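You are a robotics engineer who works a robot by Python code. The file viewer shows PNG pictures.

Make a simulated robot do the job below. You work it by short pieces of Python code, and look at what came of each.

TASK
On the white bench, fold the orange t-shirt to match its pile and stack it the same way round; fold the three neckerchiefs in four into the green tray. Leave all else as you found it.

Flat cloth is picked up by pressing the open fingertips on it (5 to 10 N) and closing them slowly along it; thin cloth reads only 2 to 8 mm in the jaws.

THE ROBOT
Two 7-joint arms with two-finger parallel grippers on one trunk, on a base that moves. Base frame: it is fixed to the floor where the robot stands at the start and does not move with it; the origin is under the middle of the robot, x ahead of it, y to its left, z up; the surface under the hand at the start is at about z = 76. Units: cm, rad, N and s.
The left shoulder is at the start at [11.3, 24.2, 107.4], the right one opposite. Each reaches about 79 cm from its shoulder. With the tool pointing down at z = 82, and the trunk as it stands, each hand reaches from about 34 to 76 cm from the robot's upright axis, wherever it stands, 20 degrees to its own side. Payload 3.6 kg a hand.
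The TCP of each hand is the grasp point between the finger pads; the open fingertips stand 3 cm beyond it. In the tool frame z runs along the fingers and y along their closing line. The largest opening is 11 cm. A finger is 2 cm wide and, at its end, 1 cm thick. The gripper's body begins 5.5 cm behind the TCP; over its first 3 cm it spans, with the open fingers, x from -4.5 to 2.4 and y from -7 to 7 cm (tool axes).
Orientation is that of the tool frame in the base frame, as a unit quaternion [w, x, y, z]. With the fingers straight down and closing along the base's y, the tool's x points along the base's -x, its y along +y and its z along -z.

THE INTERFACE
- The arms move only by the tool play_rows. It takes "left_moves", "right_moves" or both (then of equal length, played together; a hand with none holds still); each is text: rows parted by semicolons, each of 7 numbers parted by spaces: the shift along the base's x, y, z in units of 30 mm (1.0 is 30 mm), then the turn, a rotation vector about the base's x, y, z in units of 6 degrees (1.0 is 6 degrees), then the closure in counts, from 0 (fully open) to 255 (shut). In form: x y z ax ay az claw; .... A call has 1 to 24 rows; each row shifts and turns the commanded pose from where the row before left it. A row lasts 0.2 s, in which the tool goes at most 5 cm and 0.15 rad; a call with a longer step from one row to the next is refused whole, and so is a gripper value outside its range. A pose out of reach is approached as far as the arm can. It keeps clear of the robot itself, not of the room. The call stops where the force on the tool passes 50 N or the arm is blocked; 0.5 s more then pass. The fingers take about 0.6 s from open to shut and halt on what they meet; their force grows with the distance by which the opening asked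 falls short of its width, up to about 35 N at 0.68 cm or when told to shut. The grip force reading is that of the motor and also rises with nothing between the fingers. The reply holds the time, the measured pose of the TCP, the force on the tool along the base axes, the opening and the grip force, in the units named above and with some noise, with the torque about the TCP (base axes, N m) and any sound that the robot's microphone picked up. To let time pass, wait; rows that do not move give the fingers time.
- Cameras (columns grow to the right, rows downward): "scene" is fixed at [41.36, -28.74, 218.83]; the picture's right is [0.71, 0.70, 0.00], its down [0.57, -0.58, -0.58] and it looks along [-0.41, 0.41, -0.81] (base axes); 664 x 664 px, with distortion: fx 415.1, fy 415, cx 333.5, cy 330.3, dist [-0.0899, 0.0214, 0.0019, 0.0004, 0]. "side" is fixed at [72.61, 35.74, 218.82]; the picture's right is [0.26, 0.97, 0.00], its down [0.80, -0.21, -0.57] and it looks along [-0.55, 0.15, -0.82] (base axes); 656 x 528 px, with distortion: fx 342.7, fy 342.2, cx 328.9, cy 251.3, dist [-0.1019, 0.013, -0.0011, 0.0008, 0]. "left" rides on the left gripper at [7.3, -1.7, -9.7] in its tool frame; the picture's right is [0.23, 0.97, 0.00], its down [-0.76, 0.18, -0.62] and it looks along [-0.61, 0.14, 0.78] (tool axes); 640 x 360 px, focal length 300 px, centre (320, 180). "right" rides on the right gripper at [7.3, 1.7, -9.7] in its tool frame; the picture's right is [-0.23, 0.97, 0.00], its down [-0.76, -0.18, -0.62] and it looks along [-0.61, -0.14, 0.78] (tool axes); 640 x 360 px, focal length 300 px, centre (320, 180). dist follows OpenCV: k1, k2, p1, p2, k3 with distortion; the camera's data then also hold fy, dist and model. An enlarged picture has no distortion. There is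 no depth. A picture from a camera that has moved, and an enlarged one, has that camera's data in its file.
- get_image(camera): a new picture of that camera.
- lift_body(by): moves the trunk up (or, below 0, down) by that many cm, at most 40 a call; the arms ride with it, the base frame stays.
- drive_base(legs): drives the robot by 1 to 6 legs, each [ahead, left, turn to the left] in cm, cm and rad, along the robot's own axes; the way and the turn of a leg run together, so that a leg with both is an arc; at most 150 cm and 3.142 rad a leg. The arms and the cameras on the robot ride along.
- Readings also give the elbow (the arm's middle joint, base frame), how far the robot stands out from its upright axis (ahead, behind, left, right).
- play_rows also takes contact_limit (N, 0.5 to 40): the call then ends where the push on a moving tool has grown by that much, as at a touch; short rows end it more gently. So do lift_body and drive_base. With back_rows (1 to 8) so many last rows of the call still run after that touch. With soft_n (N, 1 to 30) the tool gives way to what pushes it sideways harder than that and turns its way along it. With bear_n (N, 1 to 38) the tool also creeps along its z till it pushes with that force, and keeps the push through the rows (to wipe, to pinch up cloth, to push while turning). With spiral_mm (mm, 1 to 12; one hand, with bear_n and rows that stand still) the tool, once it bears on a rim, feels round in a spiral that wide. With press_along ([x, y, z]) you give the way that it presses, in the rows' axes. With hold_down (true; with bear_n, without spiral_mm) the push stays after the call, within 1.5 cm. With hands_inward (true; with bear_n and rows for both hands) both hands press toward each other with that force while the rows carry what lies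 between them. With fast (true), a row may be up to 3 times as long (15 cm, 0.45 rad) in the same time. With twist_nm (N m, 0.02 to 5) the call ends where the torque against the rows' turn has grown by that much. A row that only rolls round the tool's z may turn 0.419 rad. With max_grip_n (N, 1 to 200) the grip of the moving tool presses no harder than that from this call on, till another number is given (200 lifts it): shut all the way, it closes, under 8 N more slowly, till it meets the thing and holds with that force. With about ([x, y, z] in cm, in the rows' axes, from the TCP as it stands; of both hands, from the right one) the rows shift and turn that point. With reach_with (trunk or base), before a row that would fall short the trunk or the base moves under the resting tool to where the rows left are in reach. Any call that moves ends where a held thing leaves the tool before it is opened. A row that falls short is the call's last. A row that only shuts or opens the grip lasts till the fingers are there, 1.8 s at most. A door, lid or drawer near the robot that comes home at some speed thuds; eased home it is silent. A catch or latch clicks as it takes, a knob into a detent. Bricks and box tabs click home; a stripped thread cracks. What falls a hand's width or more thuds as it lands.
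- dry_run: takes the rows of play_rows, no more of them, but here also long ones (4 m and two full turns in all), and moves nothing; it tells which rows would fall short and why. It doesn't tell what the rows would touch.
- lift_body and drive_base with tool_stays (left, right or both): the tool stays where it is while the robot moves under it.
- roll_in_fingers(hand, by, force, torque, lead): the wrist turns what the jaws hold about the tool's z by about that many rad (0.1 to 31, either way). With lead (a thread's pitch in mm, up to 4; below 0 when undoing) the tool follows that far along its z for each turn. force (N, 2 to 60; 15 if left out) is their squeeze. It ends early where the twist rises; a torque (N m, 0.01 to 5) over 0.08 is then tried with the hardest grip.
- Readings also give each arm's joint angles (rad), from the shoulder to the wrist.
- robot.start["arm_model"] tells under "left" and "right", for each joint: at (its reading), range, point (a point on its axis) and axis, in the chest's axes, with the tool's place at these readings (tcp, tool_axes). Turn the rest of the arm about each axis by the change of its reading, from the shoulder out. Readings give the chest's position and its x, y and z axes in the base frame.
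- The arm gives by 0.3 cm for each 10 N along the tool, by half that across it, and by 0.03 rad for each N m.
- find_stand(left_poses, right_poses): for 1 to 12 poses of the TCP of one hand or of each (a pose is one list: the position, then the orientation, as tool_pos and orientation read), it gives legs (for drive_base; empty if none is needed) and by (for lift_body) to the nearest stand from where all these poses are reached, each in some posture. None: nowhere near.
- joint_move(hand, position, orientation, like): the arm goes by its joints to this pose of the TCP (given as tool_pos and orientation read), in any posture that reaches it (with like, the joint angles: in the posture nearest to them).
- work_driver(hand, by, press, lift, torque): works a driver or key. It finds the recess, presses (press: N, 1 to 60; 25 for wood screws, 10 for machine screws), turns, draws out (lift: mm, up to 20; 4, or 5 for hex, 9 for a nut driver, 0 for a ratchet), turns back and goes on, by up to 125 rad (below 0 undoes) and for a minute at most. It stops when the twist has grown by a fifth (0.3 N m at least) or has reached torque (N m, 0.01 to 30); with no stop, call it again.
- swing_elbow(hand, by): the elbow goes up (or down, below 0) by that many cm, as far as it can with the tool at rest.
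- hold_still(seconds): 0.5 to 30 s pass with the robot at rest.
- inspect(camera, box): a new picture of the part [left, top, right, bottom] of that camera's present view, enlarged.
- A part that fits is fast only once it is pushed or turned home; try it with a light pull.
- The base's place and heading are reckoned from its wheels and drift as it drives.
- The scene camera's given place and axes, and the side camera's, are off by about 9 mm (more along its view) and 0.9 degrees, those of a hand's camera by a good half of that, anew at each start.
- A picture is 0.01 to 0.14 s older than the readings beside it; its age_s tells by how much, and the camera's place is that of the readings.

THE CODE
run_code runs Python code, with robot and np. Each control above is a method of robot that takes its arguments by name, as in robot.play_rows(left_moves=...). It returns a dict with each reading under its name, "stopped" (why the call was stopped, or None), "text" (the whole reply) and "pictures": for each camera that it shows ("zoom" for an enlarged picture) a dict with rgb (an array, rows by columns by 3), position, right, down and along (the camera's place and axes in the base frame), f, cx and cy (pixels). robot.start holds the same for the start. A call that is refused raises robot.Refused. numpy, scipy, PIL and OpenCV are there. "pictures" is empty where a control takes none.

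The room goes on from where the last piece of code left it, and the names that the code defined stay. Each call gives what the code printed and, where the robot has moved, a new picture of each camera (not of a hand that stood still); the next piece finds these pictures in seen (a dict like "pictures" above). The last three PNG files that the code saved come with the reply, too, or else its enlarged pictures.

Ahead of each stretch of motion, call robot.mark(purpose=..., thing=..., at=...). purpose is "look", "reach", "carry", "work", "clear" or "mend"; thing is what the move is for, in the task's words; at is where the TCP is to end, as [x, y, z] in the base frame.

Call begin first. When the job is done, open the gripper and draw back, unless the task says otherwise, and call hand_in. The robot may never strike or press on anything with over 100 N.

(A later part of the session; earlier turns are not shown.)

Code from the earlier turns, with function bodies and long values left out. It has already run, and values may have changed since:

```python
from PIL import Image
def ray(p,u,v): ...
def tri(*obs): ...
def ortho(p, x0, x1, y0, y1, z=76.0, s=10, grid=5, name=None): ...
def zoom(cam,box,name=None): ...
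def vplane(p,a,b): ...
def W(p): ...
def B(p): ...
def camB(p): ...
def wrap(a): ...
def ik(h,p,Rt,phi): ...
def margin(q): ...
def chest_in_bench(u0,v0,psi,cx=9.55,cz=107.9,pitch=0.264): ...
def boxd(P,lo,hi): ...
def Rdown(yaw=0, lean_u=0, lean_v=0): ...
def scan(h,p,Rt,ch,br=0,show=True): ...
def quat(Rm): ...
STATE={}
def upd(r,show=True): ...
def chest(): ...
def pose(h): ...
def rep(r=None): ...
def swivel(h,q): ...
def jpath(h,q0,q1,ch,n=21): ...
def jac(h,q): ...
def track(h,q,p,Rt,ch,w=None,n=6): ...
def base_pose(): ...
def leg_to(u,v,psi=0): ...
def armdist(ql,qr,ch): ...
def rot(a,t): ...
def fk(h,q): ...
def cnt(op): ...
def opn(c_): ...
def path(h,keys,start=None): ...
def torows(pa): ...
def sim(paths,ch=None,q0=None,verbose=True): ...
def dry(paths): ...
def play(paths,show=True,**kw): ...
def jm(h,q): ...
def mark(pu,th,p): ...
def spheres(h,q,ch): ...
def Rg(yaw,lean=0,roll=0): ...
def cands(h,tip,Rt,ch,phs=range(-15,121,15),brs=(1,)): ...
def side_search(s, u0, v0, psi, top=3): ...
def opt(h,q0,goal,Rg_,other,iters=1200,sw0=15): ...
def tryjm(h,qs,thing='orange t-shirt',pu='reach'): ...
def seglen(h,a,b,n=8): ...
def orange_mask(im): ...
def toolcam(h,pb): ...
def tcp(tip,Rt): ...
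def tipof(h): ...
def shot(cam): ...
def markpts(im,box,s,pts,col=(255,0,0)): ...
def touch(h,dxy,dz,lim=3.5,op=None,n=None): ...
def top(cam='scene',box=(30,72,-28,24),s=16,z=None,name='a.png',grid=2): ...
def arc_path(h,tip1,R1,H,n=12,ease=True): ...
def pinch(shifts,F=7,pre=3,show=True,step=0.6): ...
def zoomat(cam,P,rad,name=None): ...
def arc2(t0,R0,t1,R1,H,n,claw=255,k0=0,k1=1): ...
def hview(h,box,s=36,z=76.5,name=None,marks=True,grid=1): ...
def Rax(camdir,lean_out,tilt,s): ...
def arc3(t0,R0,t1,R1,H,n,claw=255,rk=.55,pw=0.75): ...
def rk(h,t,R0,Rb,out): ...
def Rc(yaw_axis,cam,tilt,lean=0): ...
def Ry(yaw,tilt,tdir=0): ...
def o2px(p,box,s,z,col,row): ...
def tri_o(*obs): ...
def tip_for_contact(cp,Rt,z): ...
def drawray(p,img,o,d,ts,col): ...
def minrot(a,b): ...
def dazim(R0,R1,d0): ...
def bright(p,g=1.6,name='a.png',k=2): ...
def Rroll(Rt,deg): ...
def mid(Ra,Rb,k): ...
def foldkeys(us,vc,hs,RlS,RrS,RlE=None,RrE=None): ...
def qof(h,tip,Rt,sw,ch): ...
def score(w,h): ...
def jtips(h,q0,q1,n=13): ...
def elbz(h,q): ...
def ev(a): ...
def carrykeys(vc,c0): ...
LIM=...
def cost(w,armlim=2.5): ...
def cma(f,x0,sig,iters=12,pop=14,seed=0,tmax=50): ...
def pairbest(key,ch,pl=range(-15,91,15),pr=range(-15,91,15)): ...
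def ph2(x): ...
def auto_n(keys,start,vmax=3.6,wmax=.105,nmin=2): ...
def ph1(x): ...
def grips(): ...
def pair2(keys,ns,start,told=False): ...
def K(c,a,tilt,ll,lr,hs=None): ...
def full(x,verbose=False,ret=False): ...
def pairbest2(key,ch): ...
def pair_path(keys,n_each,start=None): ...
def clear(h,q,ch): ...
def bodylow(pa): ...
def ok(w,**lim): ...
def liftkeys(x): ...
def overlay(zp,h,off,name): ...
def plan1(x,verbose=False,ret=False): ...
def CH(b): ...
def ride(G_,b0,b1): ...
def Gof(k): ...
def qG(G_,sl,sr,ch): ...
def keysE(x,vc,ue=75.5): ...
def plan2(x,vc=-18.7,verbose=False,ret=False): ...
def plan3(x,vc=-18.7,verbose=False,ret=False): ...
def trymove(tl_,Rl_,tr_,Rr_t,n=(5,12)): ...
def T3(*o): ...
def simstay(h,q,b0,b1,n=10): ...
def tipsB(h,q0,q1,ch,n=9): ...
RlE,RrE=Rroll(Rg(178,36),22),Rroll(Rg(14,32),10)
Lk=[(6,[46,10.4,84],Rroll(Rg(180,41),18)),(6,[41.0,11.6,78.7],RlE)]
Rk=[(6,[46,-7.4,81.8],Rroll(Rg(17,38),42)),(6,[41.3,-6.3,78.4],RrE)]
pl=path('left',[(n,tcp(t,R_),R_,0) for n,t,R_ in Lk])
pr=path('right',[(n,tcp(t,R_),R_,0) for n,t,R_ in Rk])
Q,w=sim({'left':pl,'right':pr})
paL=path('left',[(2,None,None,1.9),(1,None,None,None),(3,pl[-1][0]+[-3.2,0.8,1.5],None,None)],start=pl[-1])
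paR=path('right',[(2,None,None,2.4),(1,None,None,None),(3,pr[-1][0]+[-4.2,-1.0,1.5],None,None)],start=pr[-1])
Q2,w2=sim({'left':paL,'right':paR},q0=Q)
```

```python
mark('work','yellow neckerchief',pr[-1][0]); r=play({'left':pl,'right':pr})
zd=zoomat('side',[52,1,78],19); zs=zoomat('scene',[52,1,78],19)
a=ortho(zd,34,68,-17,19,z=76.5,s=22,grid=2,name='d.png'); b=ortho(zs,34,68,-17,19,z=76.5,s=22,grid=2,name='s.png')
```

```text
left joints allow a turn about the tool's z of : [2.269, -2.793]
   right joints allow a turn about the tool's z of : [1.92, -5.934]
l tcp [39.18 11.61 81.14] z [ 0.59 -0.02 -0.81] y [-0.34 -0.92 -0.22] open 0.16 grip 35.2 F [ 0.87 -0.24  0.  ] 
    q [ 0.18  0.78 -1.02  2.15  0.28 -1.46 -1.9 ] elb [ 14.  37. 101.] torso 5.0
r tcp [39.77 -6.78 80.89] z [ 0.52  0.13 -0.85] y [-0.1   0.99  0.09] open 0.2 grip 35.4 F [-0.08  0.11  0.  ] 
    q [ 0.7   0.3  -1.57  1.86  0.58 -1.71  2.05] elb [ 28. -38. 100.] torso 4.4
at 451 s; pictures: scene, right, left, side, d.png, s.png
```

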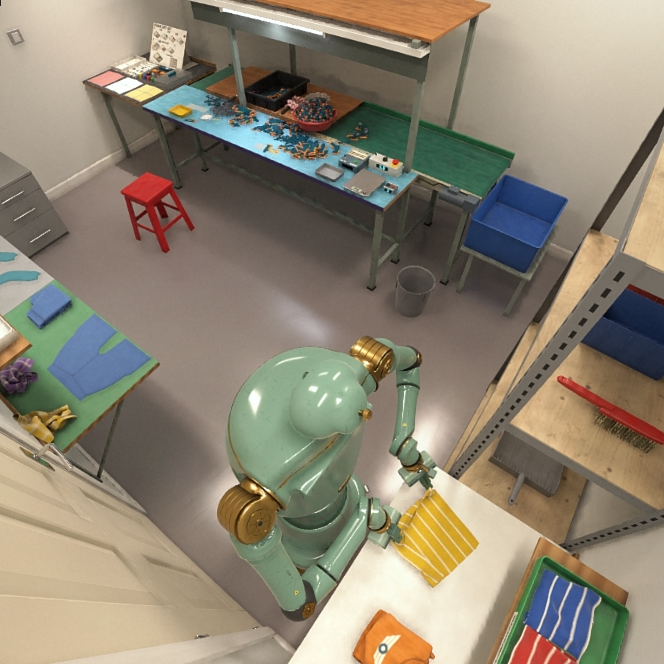

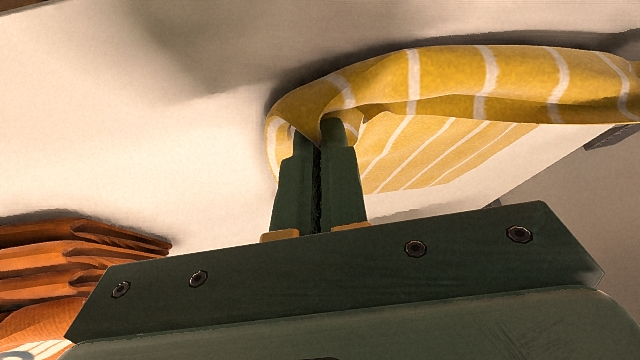

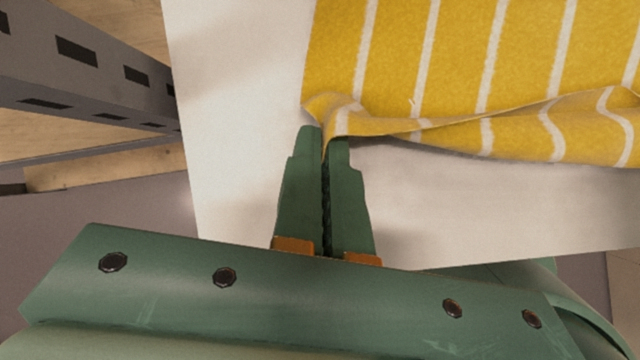

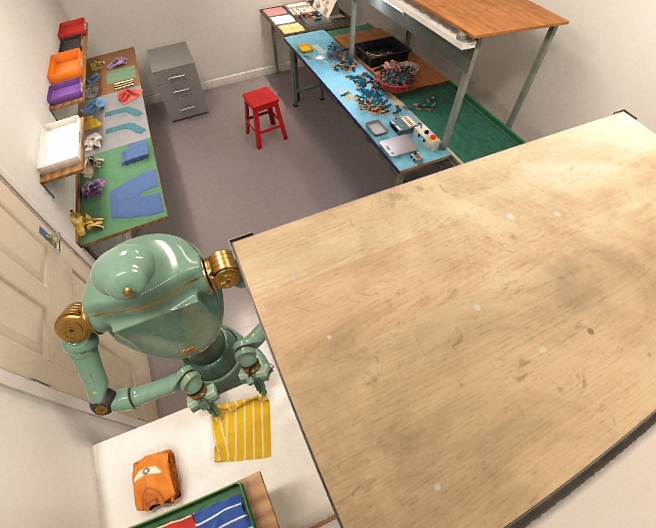

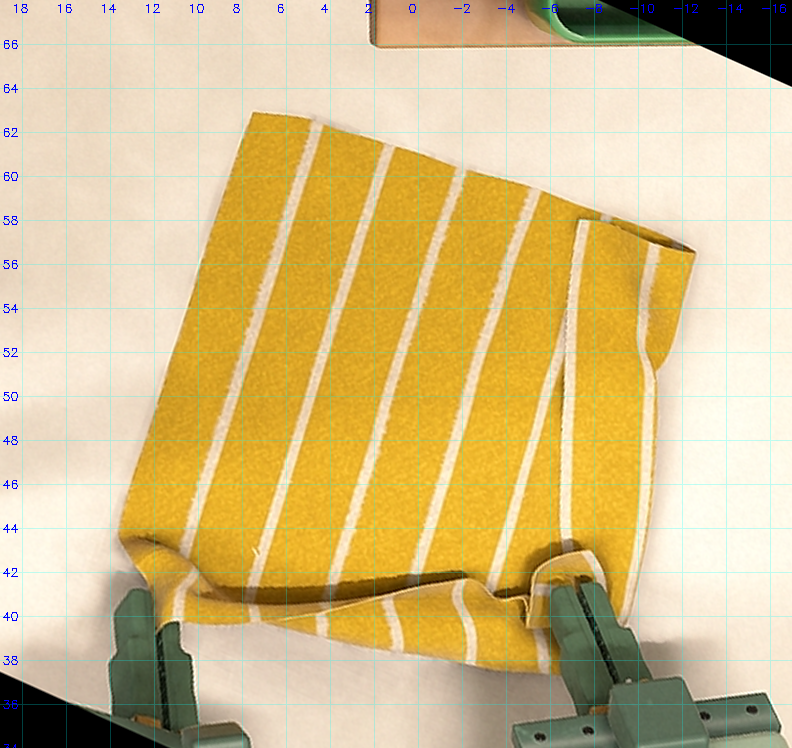

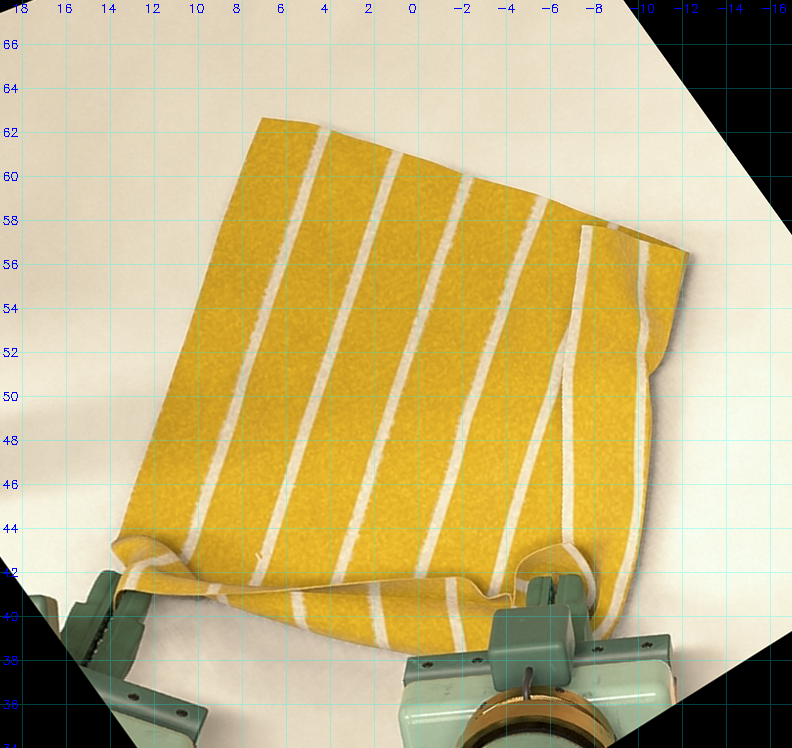

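```python
rep()
sc=shot('scene'); sd=shot('side'); pl=shot('left'); pr=shot('right')
a=ortho(sc,30,70,-22,22,z=76.5,s=16,grid=5); b=ortho(sd,30,70,-22,22,z=76.5,s=16,grid=5)
Image.fromarray(np.hstack([a,b])).save('o.png')
Image.fromarray(np.vstack([pl['rgb'],pr['rgb']])).resize((1120,1260),Image.LANCZOS).save('h.png')
Image.fromarray(np.hstack([sc['rgb'][:528],sd['rgb']])).save('f.png')
```

```text
l tcp [39.18 11.61 81.14] z [ 0.59 -0.02 -0.81] y [-0.34 -0.92 -0.22] open 0.16 grip 35.2 F [ 0.87 -0.24  0.  ] 
    q [ 0.18  0.78 -1.02  2.15  0.28 -1.46 -1.9 ] elb [ 14.  37. 101.] torso 5.0
r tcp [39.77 -6.78 80.89] z [ 0.52  0.13 -0.85] y [-0.1   0.99  0.09] open 0.2 grip 35.4 F [-0.08  0.11  0.  ] 
    q [ 0.7   0.3  -1.57  1.86  0.58 -1.71  2.05] elb [ 28. -38. 100.] torso 4.4
at 451 s; pictures: o.png, h.png, f.png
```

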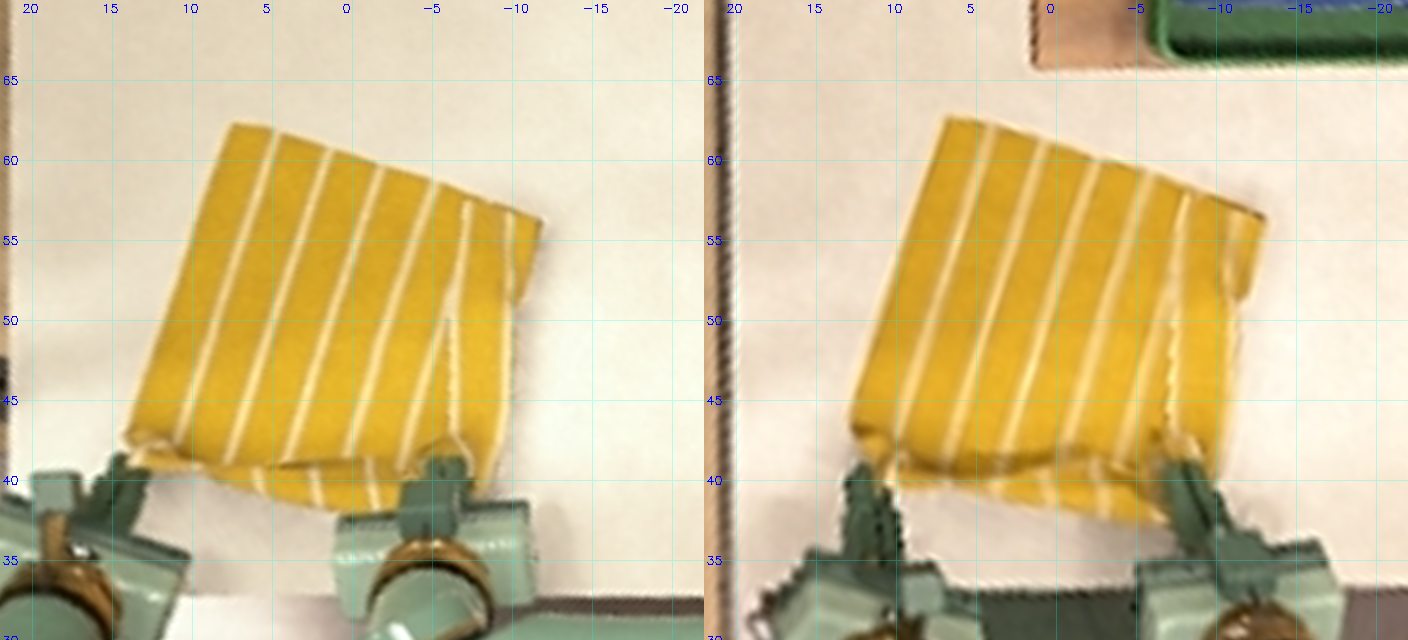

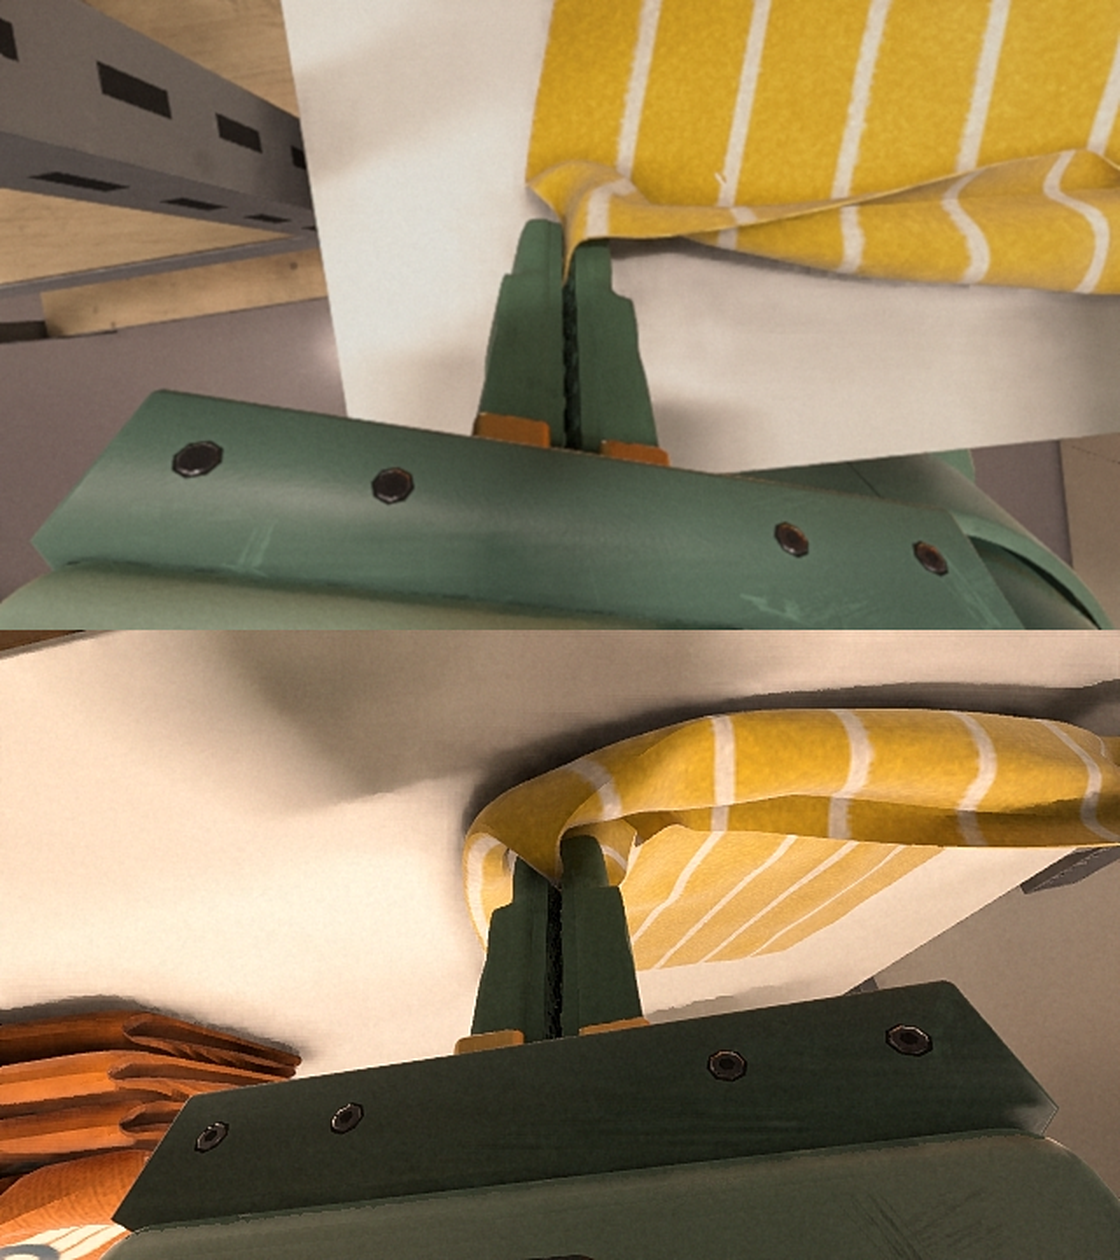

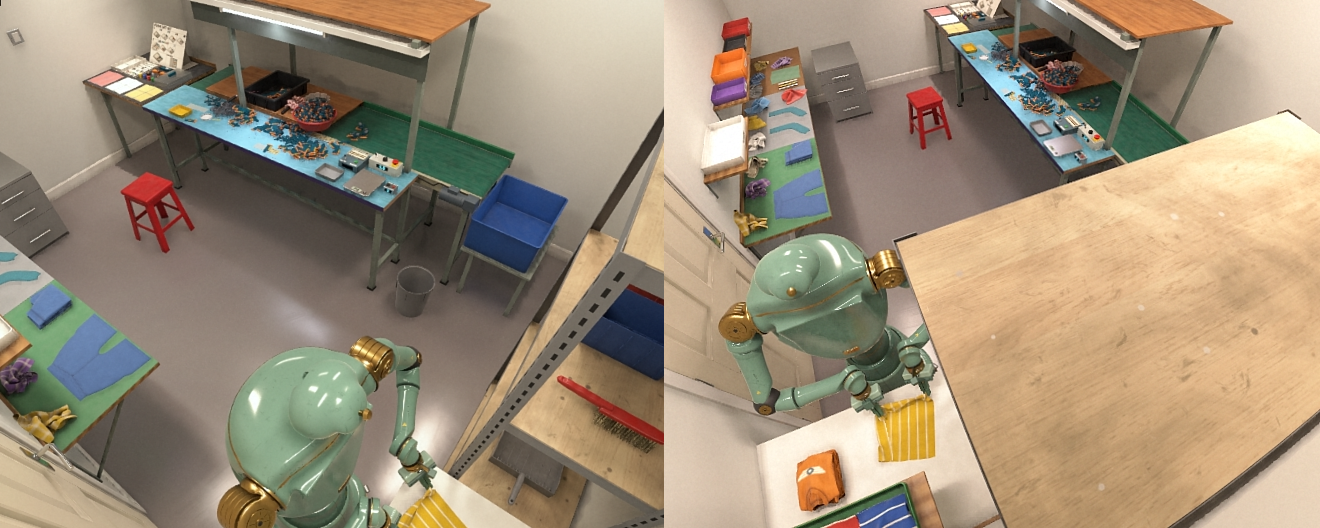

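```python
print(base_pose()); print(LIM)
bnow=base_pose()
Qn={h:np.array(STATE[h+'_joint angles']) for h in('left','right')}
def startB(b):
    G_=ride((tipof('left'),tipof('right'),pose('left')[1],pose('right')[1]),bnow,b)
    return {'left':(tcp(G_[0],G_[2]),G_[2],255),'right':(tcp(G_[1],G_[3]),G_[3],255)},G_
def foldplan(b,near,ln,lf,side,vend,uc,roll,psi=-15,N=(39.5,.5),F=(54.8,-3.8),verbose=True):
    st,G_=startB(b); ch=CH(b); far='right' if near=='left' else 'left'; N=np.array(N);F=np.array(F); L=np.linalg.norm(F-N)
    paths={}
    for h,P,le,sg in((near,N,ln,-1),(far,F,lf,1)):
        y0=180 if h=='left' else 0; R1=Rg(y0+psi,le); t0=G_[0 if h=='left' else 1]; R0=st[h][1]
        ks=[(3,tcp(t0+[-1,0,4],R0),R0,3)]
        ks+=[(8,tcp([P[0]-1,P[1],83],R1),R1,4),(3,tcp([P[0],P[1],77],R1),R1,4)]
        u=uc+sg*L/2; R2=Rg(y0,le); R3=Rg(y0,le,-side*roll)
        ks+=[(7,tcp([u,vend-side*15,91.5],R2),R2,0),(4,tcp([u,vend-side*10,87],mid(R2,R3,.5)),mid(R2,R3,.5),0),(5,tcp([u,vend,78],R3),R3,0)]
        paths[h]=path(h,ks,st[h])
    return sim(paths,ch=ch,q0=Qn,verbose=verbose)
for b in [(0,-6,0)]:
  for near,ln,lf in(('left',25,5),('left',35,12),('right',35,12),('right',25,5)):
    for side,vend in((-1,-11),(1,2)):
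        print(b,near,ln,lf,side); foldplan(b,near,ln,lf,side,vend,51,25)
```

```text
(np.float64(5.298944175382174), np.float64(-7.320204274894473), np.float64(-0.00482496193148399))
{'post': 3.5, 'rackshelf': 3.5, 'wall': 3.5, 'shelf': 2.5, 'table': 2.0, 'torso': 1.5, 'camarm': 3.6, 'pile': 3.0, 'back': 2.0, 'jl': 0.15, 'q4': 0.4}
(0, -6, 0) left 25 5 -1
sim 30 rows {'l.torso': (-2.74, 30), 'l.jl': (0.1, 30), 'r.torso': (-0.4, 18), 'r.camarm': (4.23, 22), 'r.pile': (3.7, 30), 'r.jl': (-0.14, 18), 'r.q4': (-0.22, 18), 'arms': (-1.08, 20)}
    left [ 0.64 -0.3  -1.21  1.03  0.56 -2.11 -1.37] sw 18
    right [ 0.94  0.01 -0.65  0.63  1.28 -1.38  0.65] sw 29
(0, -6, 0) left 25 5 1
sim 30 rows {'l.torso': (-3.88, 21), 'l.jl': (0.11, 21), 'r.torso': (-12.9, 29), 'r.camarm': (3.69, 22), 'r.jl': (-24.89, 30), 'r.q4': (-3.92, 30), 'arms': (0.71, 28)}
    left [ 0.24  0.42 -0.7   1.84  0.75 -1.24 -1.95] sw 30
    right [  1.36  -8.39   3.38  -3.72  27.75 -14.36 -13.46] sw 131
(0, -6, 0) left 35 12 -1
sim 30 rows {'l.torso': (-3.28, 30), 'l.jl': (0.14, 30), 'r.torso': (-0.82, 21), 'r.pile': (3.78, 30), 'r.jl': (-0.17, 21), 'r.q4': (-0.14, 21), 'arms': (1.59, 7)}
    left [ 0.53 -0.26 -1.2   1.13  0.25 -2.01 -1.44] sw 12
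    right [ 0.9   0.15 -0.9   0.88  1.32 -1.19  0.8 ] sw 44
(0, -6, 0) left 35 12 1
sim 30 rows {'l.torso': (-4.12, 21), 'r.wall': (-7.16, 29), 'r.torso': (-10.76, 28), 'r.camarm': (3.07, 29), 'r.jl': (-7.99, 30), 'r.q4': (-7.22, 30), 'arms': (-0.75, 28)}
    left [ 0.21  0.48 -0.82  1.88  0.42 -1.05 -1.76] sw 32
    right [ 5.12 -0.53 -1.34 -7.02  0.25 -5.95 10.99] sw 79
(0, -6, 0) right 35 12 -1
sim 30 rows {'r.torso': (0.24, 11), 'l.post': (4.5, 21), 'l.shelf': (2.38, 21), 'l.torso': (0.11, 28), 'l.jl': (-0.06, 28), 'l.q4': (-0.04, 28), 'arms': (-0.85, 6)}
    right [ 0.68  0.58 -1.44  1.84  0.33 -1.06  1.99] sw 57
    left [ 1.18 -0.2  -1.24  0.84  1.03 -2.03 -1.57] sw 51
(0, -6, 0) right 35 12 1
sim 30 rows {'r.torso': (-1.98, 30), 'r.camarm': (4.69, 25), 'r.jl': (0.07, 30), 'l.post': (2.92, 30), 'l.shelf': (2.38, 21), 'l.torso': (1.76, 21), 'l.jl': (0.03, 21), 'arms': (-0.85, 6)}
    right [ 0.81 -0.33 -1.61  0.96  0.75 -2.02  2.  ] sw 42
    left [ 0.78  0.11 -0.56  0.92  1.16 -1.36 -2.43] sw 26
(0, -6, 0) right 25 5 -1
sim 30 rows {'r.torso': (0.78, 11), 'r.camarm': (4.81, 21), 'l.post': (4.26, 21), 'l.shelf': (0.6, 21), 'l.torso': (-6.78, 30), 'l.jl': (-0.52, 30), 'l.q4': (-0.51, 30), 'arms': (-0.98, 6)}
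    right [ 0.59  0.56 -1.21  1.81  0.68 -1.1   1.61] sw 52
    left [ 1.24 -0.92 -1.4  -0.31  0.85 -1.76 -1.83] sw -125
(0, -6, 0) right 25 5 1
sim 30 rows {'r.torso': (-2.21, 30), 'r.camarm': (4.39, 25), 'r.jl': (0.02, 30), 'l.post': (2.81, 30), 'l.shelf': (0.94, 22), 'l.torso': (1.2, 21), 'l.jl': (-0.05, 21), 'l.q4': (0.02, 19), 'arms': (-1.26, 30)}
    right [ 0.86 -0.39 -1.54  0.84  0.91 -2.01  1.93] sw 42
    left [ 0.9   0.04 -0.51  0.68  1.23 -1.46 -2.52] sw 24
at 451 s; pictures: none, as the robot has not moved
```

```python
def foldplan(x,near,side,psi=-15,N=(39.5,.5),F=(54.8,-3.8),verbose=False,ret=False):
    b=(x[0],x[1],x[2]/100); ln,lf,vend,uc,roll,ln2,lf2,ye=x[3:11]
    st,G_=startB(b); ch=CH(b); far='right' if near=='left' else 'left'; N=np.array(N);F=np.array(F); L=np.linalg.norm(F-N)
    paths={}; Z=rot([0,0,1],np.radians(ye))
    for h,P,le,le2,sg in((near,N,ln,ln2,-1),(far,F,lf,lf2,1)):
        y0=180 if h=='left' else 0; R1=Rg(y0+psi,le); t0=G_[0 if h=='left' else 1]; R0=st[h][1]
        ks=[(2,tcp(t0+[-1,0,4],R0),R0,3)]
        ks+=[(5,tcp([P[0]-1,P[1],83],R1),R1,4),(2,tcp([P[0],P[1],77],R1),R1,4)]
        R2=Z@Rg(y0,le2); R3=Z@Rg(y0,le2,-side*roll); f=lambda d,z:np.array([uc,vend,z])+Z@np.array([sg*L/2,-side*d,0])
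        ks+=[(4,tcp(f(14.5,91.5),R2),R2,0),(2,tcp(f(10,87),mid(R2,R3,.5)),mid(R2,R3,.5),0),(3,tcp(f(0,78),R3),R3,0)]
        paths[h]=path(h,ks,st[h])
    Q,w=sim(paths,ch=ch,q0=Qn,verbose=verbose)
    if ret: return paths,Q,w
    reg=.02*max(0,22-roll)**2+.004*(ln2-ln)**2+.004*(lf2-lf)**2+.003*max(0,ln-25)**2+.003*max(0,lf-20)**2+.002*ye**2+.3*(x[0]-.3)**2+.02*(x[1]+6)**2+.004*x[2]**2+.05*max(0,48-uc)**2
    return cost(w,armlim=1.5)+reg
RES={}
for near,side,vend in(('right',1,4),('right',-1,-9)):
    f=lambda x:foldplan(x,near,side)
    best,m,s=cma(f,[.3,-6,0,30,22,vend,48,22,30,22,0],[.8,2,5,5,5,3,1.5,4,5,5,6],iters=12,pop=12,tmax=45)
    RES[near,side]=best; print(near,side,round(best[0],2),best[1]); foldplan(best[1],near,side,verbose=True)
```

```text
right 1 5.89 [ -0.7   -0.7  -19.47  29.54   8.4   -0.75  49.29  20.38  30.45  24.15   7.24]
sim 18 rows {'r.torso': (1.27, 9), 'r.step': (-2.83, 11), 'l.post': (4.71, 18), 'l.torso': (2.66, 13), 'l.step': (-1.88, 5), 'arms': (0.44, 4)}
    right [ 0.82 -0.09 -1.63  1.36  0.73 -1.91  1.77] sw 44
    left [ 0.59  0.31 -0.75  1.4   0.72 -1.25 -1.72] sw 36
right -1 9.36 [ -0.46  -3.12 -14.69  34.41  10.47  -5.71  49.14  17.64  32.31  36.39  14.75]
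sim 18 rows {'r.torso': (0.34, 7), 'r.camarm': (4.91, 13), 'r.step': (-0.32, 11), 'l.torso': (1.94, 18), 'l.step': (-1.81, 5), 'l.turn': (-0.02, 13), 'arms': (0.27, 4)}
    right [ 0.79  0.44 -1.48  1.73  0.65 -1.01  1.43] sw 57
    left [ 0.83 -0.14 -1.05  0.81  0.41 -1.75 -1.35] sw 32
at 451 s; pictures: none, as the robot has not moved
```

```python
for near,side,vend in(('left',1,2),('left',-1,-9)):
    f=lambda x:foldplan(x,near,side)
    best,m,s=cma(f,[.3,-6,0,30,18,vend,48,22,30,18,0],[.8,2,5,5,5,3,1.5,4,5,5,6],iters=12,pop=12,tmax=45)
    RES[near,side]=best; print(near,side,round(best[0],2),best[1]); foldplan(best[1],near,side,verbose=True)
```

```text
left 1 16.9 [  0.01 -10.16  22.22  18.23  16.76   5.87  45.83   1.56  33.36  15.48 -17.76]
sim 18 rows {'l.torso': (0.79, 13), 'l.step': (-0.69, 11), 'r.torso': (1.75, 18), 'r.jl': (0.14, 18), 'r.step': (-0.9, 5), 'arms': (0.14, 5)}
    left [ 0.4   0.61 -1.03  1.93  0.62 -1.21 -2.22] sw 46
    right [ 1.03 -0.26 -1.18  0.58  0.96 -1.55  1.87] sw 43
left -1 4.0 [-1.72 -3.11  9.81 29.45 15.2  -4.15 47.11 16.41 36.19 22.3  -8.65]
sim 18 rows {'l.torso': (0.91, 18), 'l.step': (-1.18, 11), 'r.torso': (2.77, 2), 'r.jl': (0.14, 13), 'r.step': (-1.64, 11), 'arms': (0.96, 5)}
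    left [ 0.43  0.   -1.23  1.54  0.21 -1.81 -1.68] sw 13
    right [ 0.85  0.34 -1.19  1.32  0.88 -1.21  1.62] sw 55
at 451 s; pictures: none, as the robot has not moved
```

```python
b=(-0.4,-1.2,-0.125); st,G_=startB(b); print(G_[0],G_[1])
for s in (.5,1):
    bb=np.array(bnow)+(np.array(b)-np.array(bnow))*s
    for h in('left','right'): print(h,{k:round(float(v),1) for k,v in clear(h,Qn[h],CH(bb)).items() if v<8})
mark('work','yellow neckerchief',st['right'][0])
r=upd(robot.drive_base(legs=[leg_to(*b)])); print(base_pose(),tipof('left'),tipof('right'))
def look(box=(28,68,-20,22),s=16):
    global sc,sd,pl,pr
    sc=shot('scene'); sd=shot('side'); pl=shot('left'); pr=shot('right')
    a=ortho(sc,*box,z=76.5,s=s,grid=5); b_=ortho(sd,*box,z=76.5,s=s,grid=5)
    Image.fromarray(np.hstack([a,b_])).save('o.png')
    Image.fromarray(np.vstack([pl['rgb'],pr['rgb']])).resize((1120,1260),Image.LANCZOS).save('h.png')
look()
```

```text
[37.26 13.26 78.72] [35.47 -4.59 78.35]
left {'table': 7.3, 'torso': 5.0}
right {'table': 7.8, 'torso': 4.4, 'camarm': 7.0}
left {'table': 7.9, 'torso': 5.0}
right {'torso': 4.4, 'camarm': 7.0}
l tcp [35.66 13.42 81.11] z [ 0.58 -0.09 -0.81] y [-0.44 -0.87 -0.22] open 0.16 grip 35.9 F [ 0.92 -0.55 -0.3 ] 
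    q [ 0.18  0.78 -1.02  2.15  0.28 -1.46 -1.9 ] elb [ 14.  42. 101.] torso 5.0
r tcp [34.01 -4.83 80.89] z [ 0.52  0.07 -0.85] y [0.02 1.   0.09] open 0.2 grip 35.2 F [-0.15 -0.28  0.  ] 
    q [ 0.7   0.3  -1.57  1.86  0.58 -1.71  2.05] elb [ 18. -34. 100.] torso 4.4
(np.float64(-0.42480275962081404), np.float64(-1.1978909029701081), np.float64(-0.12382496193148398)) [37.42 13.15 78.69] [35.59 -4.62 78.35]
at 452 s; pictures: scene, right, left, side, o.png, h.png
```

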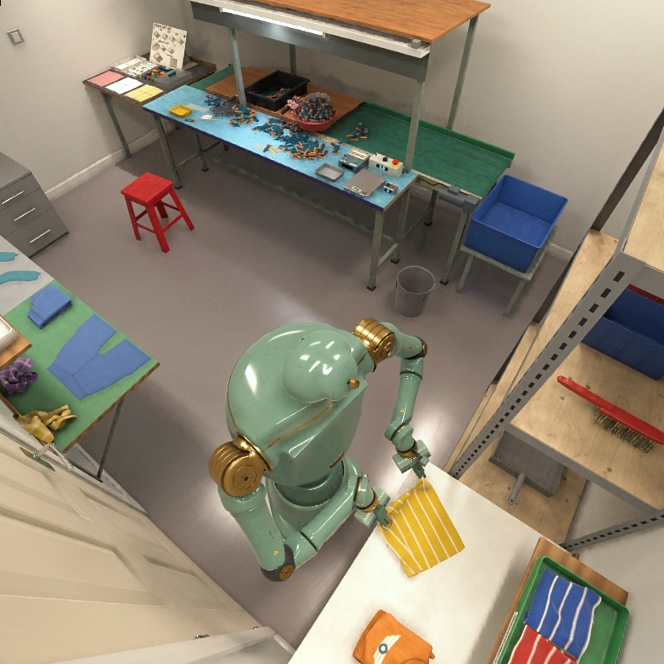

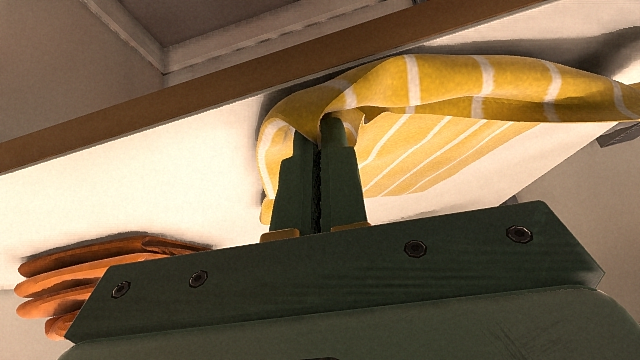

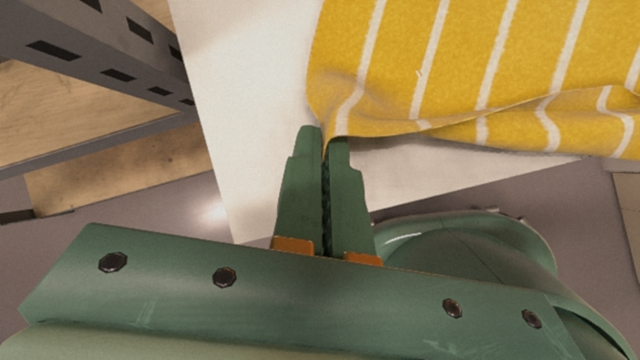

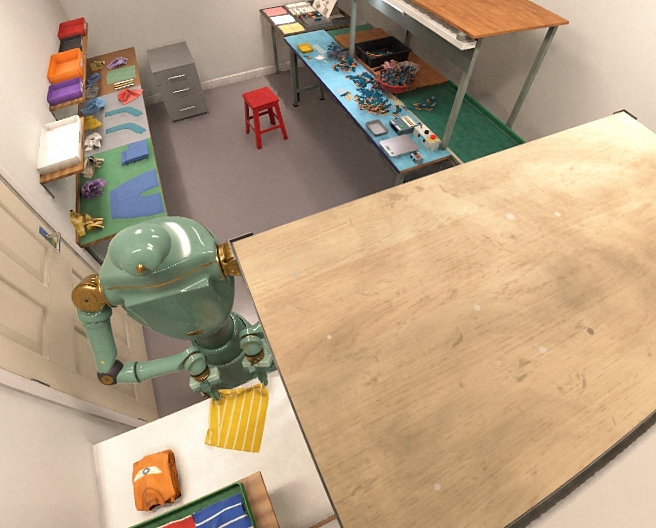

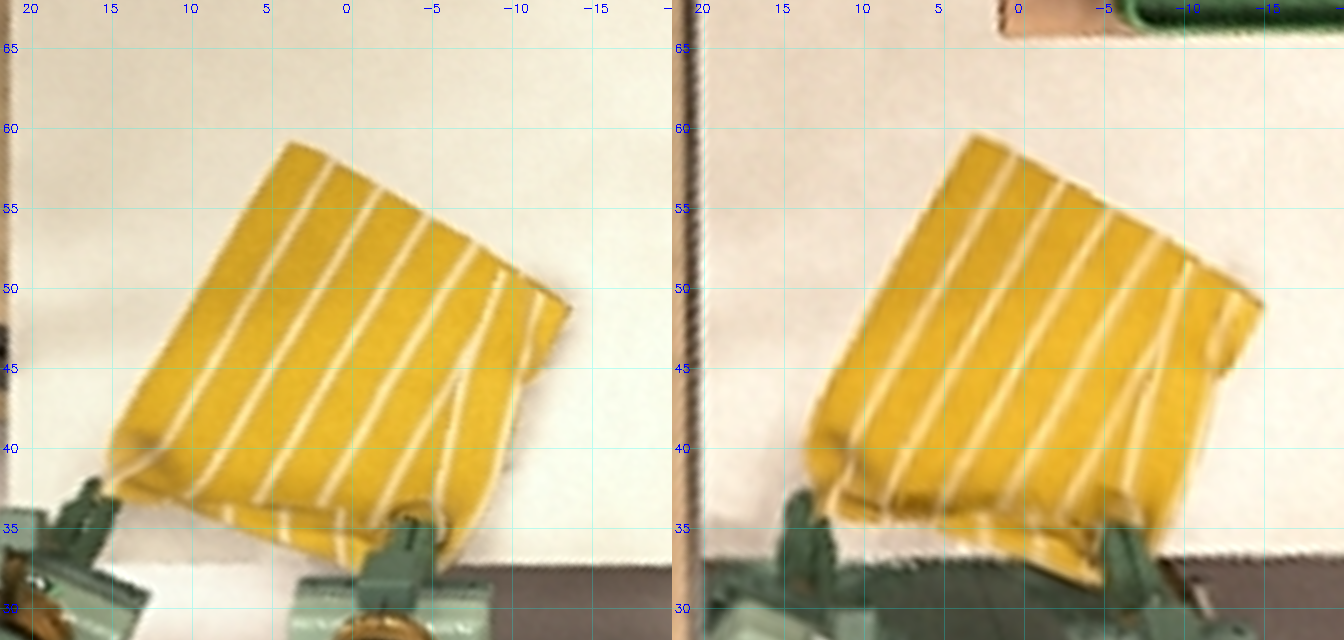

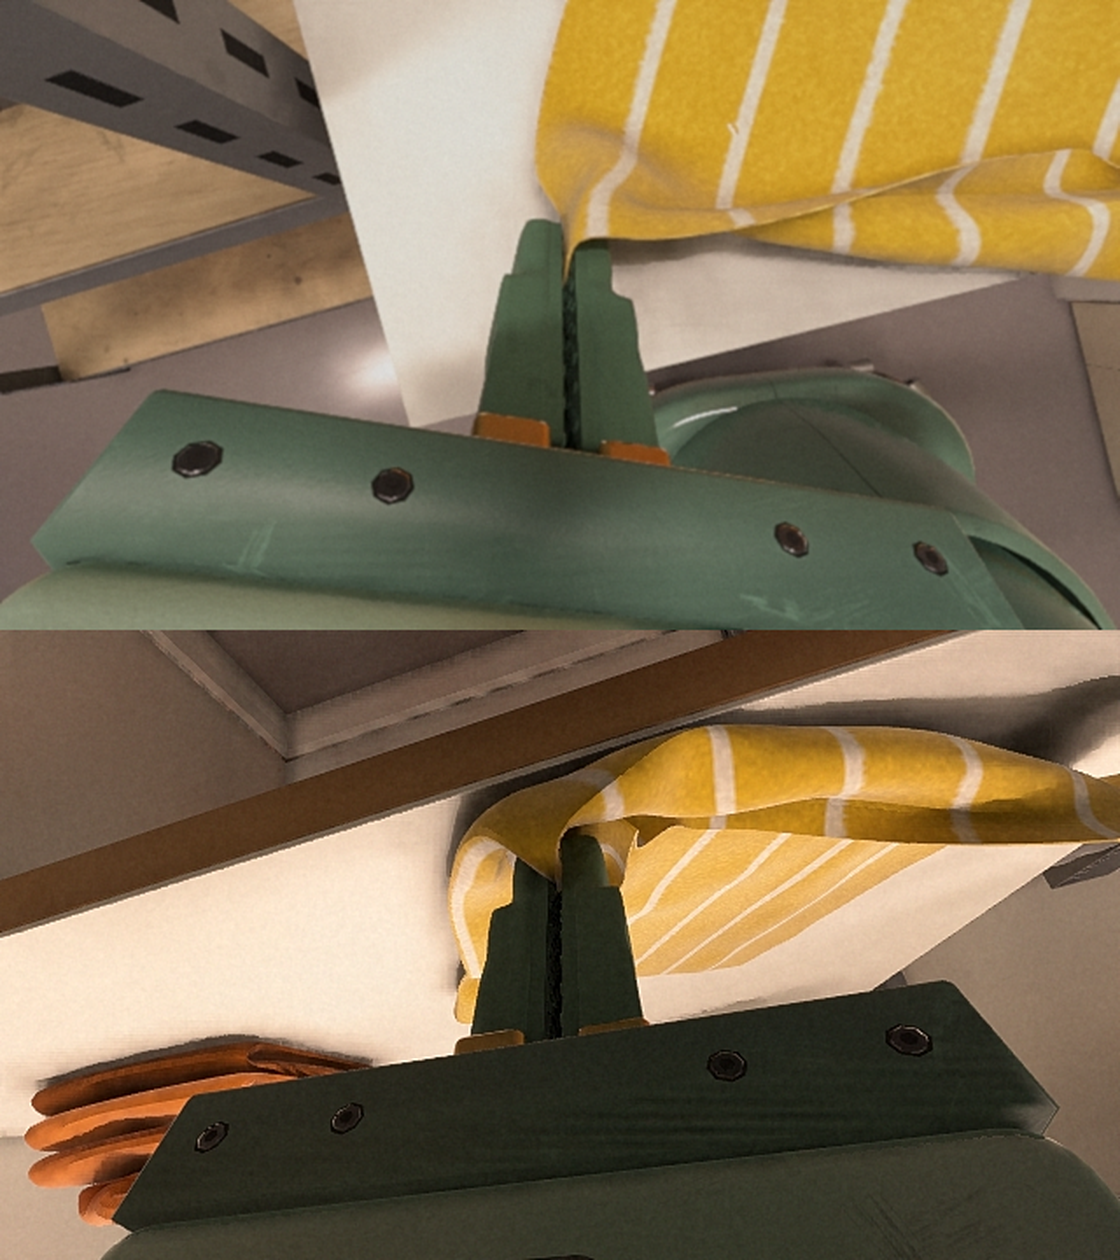

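```python
bnow=base_pose(); Qn={h:np.array(STATE[h+'_joint angles']) for h in('left','right')}
PR=np.array([55.2,2.4,76.5])
for b in [bnow,(2,-1,0.0),(2.5,-1,.12),(2,2,.05),(3,4,0),(4,-1,.05),(1,3,.15),(4,4,-.05),(3,0,.2)]:
    ql,cl=simstay('left',Qn['left'],bnow,b); ch=CH(b); print(np.round(b,2),'left',ql,cl)
    for le in (0,12,24):
        out=[(ph,round(q[3],2),round(q[6],2),round(d,1),k,round(armdist(ql,q,ch),1)) for ph,q,d,k in cands('right',PR,Rg(150,le),ch,phs=(30,45,60))]
        print('    lean',le,[tuple(float(v) if not isinstance(v,str) else v for v in o) for o in out])
```

```text
[-0.42 -1.2  -0.12] left [ 0.18  0.78 -1.02  2.15  0.28 -1.46 -1.9 ] {'torso': 5.0}
    lean 0 []
    lean 12 []
    lean 24 []
[ 2. -1.  0.] left [ 0.22  0.69 -1.09  2.13  0.28 -1.47 -2.  ] {'torso': 3.4}
    lean 0 []
    lean 12 [(30.0, 0.57, -1.33, 0.7, 'torso', 10.3), (45.0, 0.57, -1.28, 1.4, 'torso', 10.3), (60.0, 0.57, -1.24, 2.0, 'torso', 10.3)]
    lean 24 [(30.0, 0.71, -1.15, 0.1, 'torso', 5.8), (45.0, 0.71, -1.07, 1.0, 'torso', 5.8), (60.0, 0.71, -1.01, 1.8, 'torso', 5.8)]
[ 2.5  -1.    0.12] left [ 0.3   0.61 -1.15  2.08  0.32 -1.45 -2.1 ] {'torso': 3.8}
    lean 0 [(30.0, 0.76, -1.33, 3.6, 'torso', 14.9), (45.0, 0.76, -1.28, 4.7, 'torso', 14.9), (60.0, 0.76, -1.25, 5.6, 'torso', 14.9)]
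    lean 12 [(30.0, 0.92, -1.16, 3.2, 'torso', 10.3), (45.0, 0.92, -1.08, 4.5, 'torso', 10.3), (60.0, 0.92, -1.02, 5.6, 'torso', 10.3)]
    lean 24 [(30.0, 0.99, -1.02, 2.4, 'torso', 5.8), (45.0, 0.99, -0.91, 3.9, 'torso', 5.8), (60.0, 0.99, -0.83, 4.9, 'torso', 5.8)]
[2.   2.   0.05] left [ 0.27  0.56 -1.13  2.07  0.29 -1.53 -2.03] {'torso': 2.9}
    lean 0 [(30.0, 0.68, -1.43, 3.3, 'torso', 14.3), (45.0, 0.68, -1.38, 4.2, 'torso', 14.9), (60.0, 0.68, -1.36, 5.0, 'torso', 14.9)]
    lean 12 [(30.0, 0.89, -1.25, 3.0, 'torso', 10.3), (45.0, 0.89, -1.17, 4.3, 'torso', 10.3), (60.0, 0.89, -1.11, 5.3, 'torso', 10.3)]
    lean 24 [(30.0, 0.98, -1.1, 2.3, 'torso', 5.8), (45.0, 0.98, -1.0, 3.8, 'torso', 5.8), (60.0, 0.98, -0.91, 4.8, 'torso', 5.8)]
[3 4 0] left [ 0.21  0.53 -1.13  2.09  0.25 -1.59 -1.97] {'torso': 1.2}
    lean 0 [(30.0, 0.75, -1.42, 3.3, 'torso', 14.2), (45.0, 0.75, -1.38, 4.3, 'torso', 14.9), (60.0, 0.75, -1.35, 5.1, 'torso', 14.9)]
    lean 12 [(30.0, 0.95, -1.25, 3.0, 'torso', 10.3), (45.0, 0.95, -1.17, 4.4, 'torso', 10.3), (60.0, 0.95, -1.11, 5.4, 'torso', 10.3)]
    lean 24 [(30.0, 1.04, -1.12, 2.4, 'torso', 5.8), (45.0, 1.04, -1.0, 3.9, 'torso', 5.8), (60.0, 1.04, -0.91, 5.0, 'torso', 5.8)]
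[ 4.   -1.    0.05] left [ 0.21  0.67 -1.13  2.15  0.26 -1.47 -2.02] {'torso': 1.9}
    lean 0 [(30.0, 0.71, -1.34, 2.5, 'torso', 14.9), (45.0, 0.71, -1.3, 3.5, 'torso', 14.9), (60.0, 0.71, -1.27, 4.3, 'torso', 14.9)]
    lean 12 [(30.0, 0.89, -1.16, 2.1, 'torso', 10.3), (45.0, 0.89, -1.09, 3.4, 'torso', 10.3), (60.0, 0.89, -1.03, 4.4, 'torso', 10.3)]
    lean 24 [(30.0, 0.95, -1.02, 1.3, 'torso', 5.8), (45.0, 0.95, -0.92, 2.7, 'torso', 5.8), (60.0, 0.95, -0.83, 3.7, 'torso', 5.8)]
[1.   3.   0.15] left [ 0.35  0.44 -1.17  1.97  0.33 -1.51 -2.12] {'torso': 4.4}
    lean 0 [(30.0, 0.89, -1.35, 5.2, 'torso', 14.4), (45.0, 0.89, -1.29, 6.6, 'torso', 14.9), (60.0, 0.89, -1.26, 7.7, 'torso', 14.9)]
    lean 12 [(30.0, 1.05, -1.2, 4.8, 'torso', 10.3), (45.0, 1.05, -1.11, 6.4, 'torso', 10.3), (60.0, 1.05, -1.04, 7.7, 'torso', 10.3)]
    lean 24 [(30.0, 1.13, -1.08, 4.2, 'torso', 5.8), (45.0, 1.13, -0.95, 5.9, 'torso', 5.8), (60.0, 1.13, -0.85, 7.2, 'torso', 5.8)]
[ 4.    4.   -0.05] left [ 0.16  0.57 -1.11  2.13  0.21 -1.61 -1.92] {'torso': -0.2}
    lean 0 [(30.0, 0.71, -1.43, 2.5, 'torso', 14.2), (45.0, 0.71, -1.39, 3.5, 'torso', 14.9), (60.0, 0.71, -1.37, 4.2, 'torso', 14.9)]
    lean 12 [(30.0, 0.92, -1.26, 2.2, 'torso', 10.3), (45.0, 0.92, -1.18, 3.6, 'torso', 10.3), (60.0, 0.92, -1.12, 4.6, 'torso', 10.3)]
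    lean 24 [(30.0, 1.02, -1.12, 1.7, 'torso', 5.8), (45.0, 1.02, -1.01, 3.1, 'torso', 5.8), (60.0, 1.02, -0.92, 4.2, 'torso', 5.8)]
[3.  0.  0.2] left [ 0.34  0.52 -1.19  2.03  0.33 -1.46 -2.16] {'torso': 3.7}
    lean 0 [(30.0, 1.01, -1.21, 5.3, 'torso', 14.9), (45.0, 1.01, -1.15, 6.9, 'torso', 14.9), (60.0, 1.01, -1.12, 8.1, 'torso', 14.9)]
    lean 12 [(30.0, 1.13, -1.07, 4.8, 'torso', 10.3), (45.0, 1.13, -0.98, 6.5, 'torso', 10.3), (60.0, 1.13, -0.91, 7.5, 'camarm', 10.3)]
    lean 24 [(30.0, 1.18, -0.95, 4.1, 'torso', 5.8), (45.0, 1.18, -0.82, 5.8, 'torso', 5.8), (60.0, 1.18, -0.72, 6.8, 'camarm', 5.8)]
at 452 s; pictures: none, as the robot has not moved
```

```python
t0=tipof('right'); R0=pose('right')[1]
R1=mid(R0,Rg(30,15),.35); R2=Rg(35,15)
pa=path('right',[(2,None,None,2.2),(1,None,None,2.4),(2,tcp(t0+[-1.2,-.5,2.6],R0),R0,2.4),(2,tcp(t0+[-.8,-4.5,6.5],R1),R1,2.8),(3,tcp([38.5,-15,89],R2),R2,3.3)])
Q,w=sim({'right':pa})
if ok(w):
    mark('clear','yellow neckerchief',pa[-1][0]); r=play({'right':pa}); look()
```

```text
sim 10 rows {'r.torso': (3.08, 5), 'r.camarm': (4.38, 10), 'r.turn': (-0.01, 10)}
    right [ 1.08  0.64 -1.41  2.07  1.42 -1.68  1.16] sw 70
NOT OK {'r.turn': (-0.01, 10)}
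at 452 s; pictures: none, as the robot has not moved
```

```python
R2=Rg(35,20)
pa=path('right',[(2,None,None,2.2),(1,None,None,2.4),(2,tcp(t0+[-1.2,-.5,2.6],R0),R0,2.4),(2,tcp(t0+[-.6,-4.5,6.5],R1),R1,2.8),(4,tcp([40,-15,88],R2),R2,3.3)])
Q,w=sim({'right':pa})
if ok(w):
    mark('clear','yellow neckerchief',pa[-1][0]); r=play({'right':pa}); look()
```

```text
sim 11 rows {'r.wall': (4.6, 11), 'r.torso': (3.08, 5), 'r.camarm': (4.78, 11)}
    right [ 1.05  0.67 -1.42  2.05  1.28 -1.54  1.09] sw 71
   right joints allow a turn about the tool's z of : [2.443, -4.538]
l tcp [35.61 13.5  81.13] z [ 0.58 -0.09 -0.81] y [-0.44 -0.87 -0.22] open 0.16 grip 35.5 F [ 0.86 -0.34 -0.3 ] 
    q [ 0.18  0.78 -1.02  2.15  0.28 -1.46 -1.9 ] elb [ 14.  42. 101.] torso 5.0
r tcp [ 39.11 -15.53  90.81] z [ 0.28  0.19 -0.94] y [-0.57  0.82 -0.  ] open 3.38 grip 0.0 F [-0.11 -0.08 -0.1 ] 
    q [ 1.04  0.67 -1.41  2.05  1.28 -1.54  1.09] elb [ 22. -45. 110.] wall 4.7
at 456 s; pictures: scene, right, side, o.png, h.png
```

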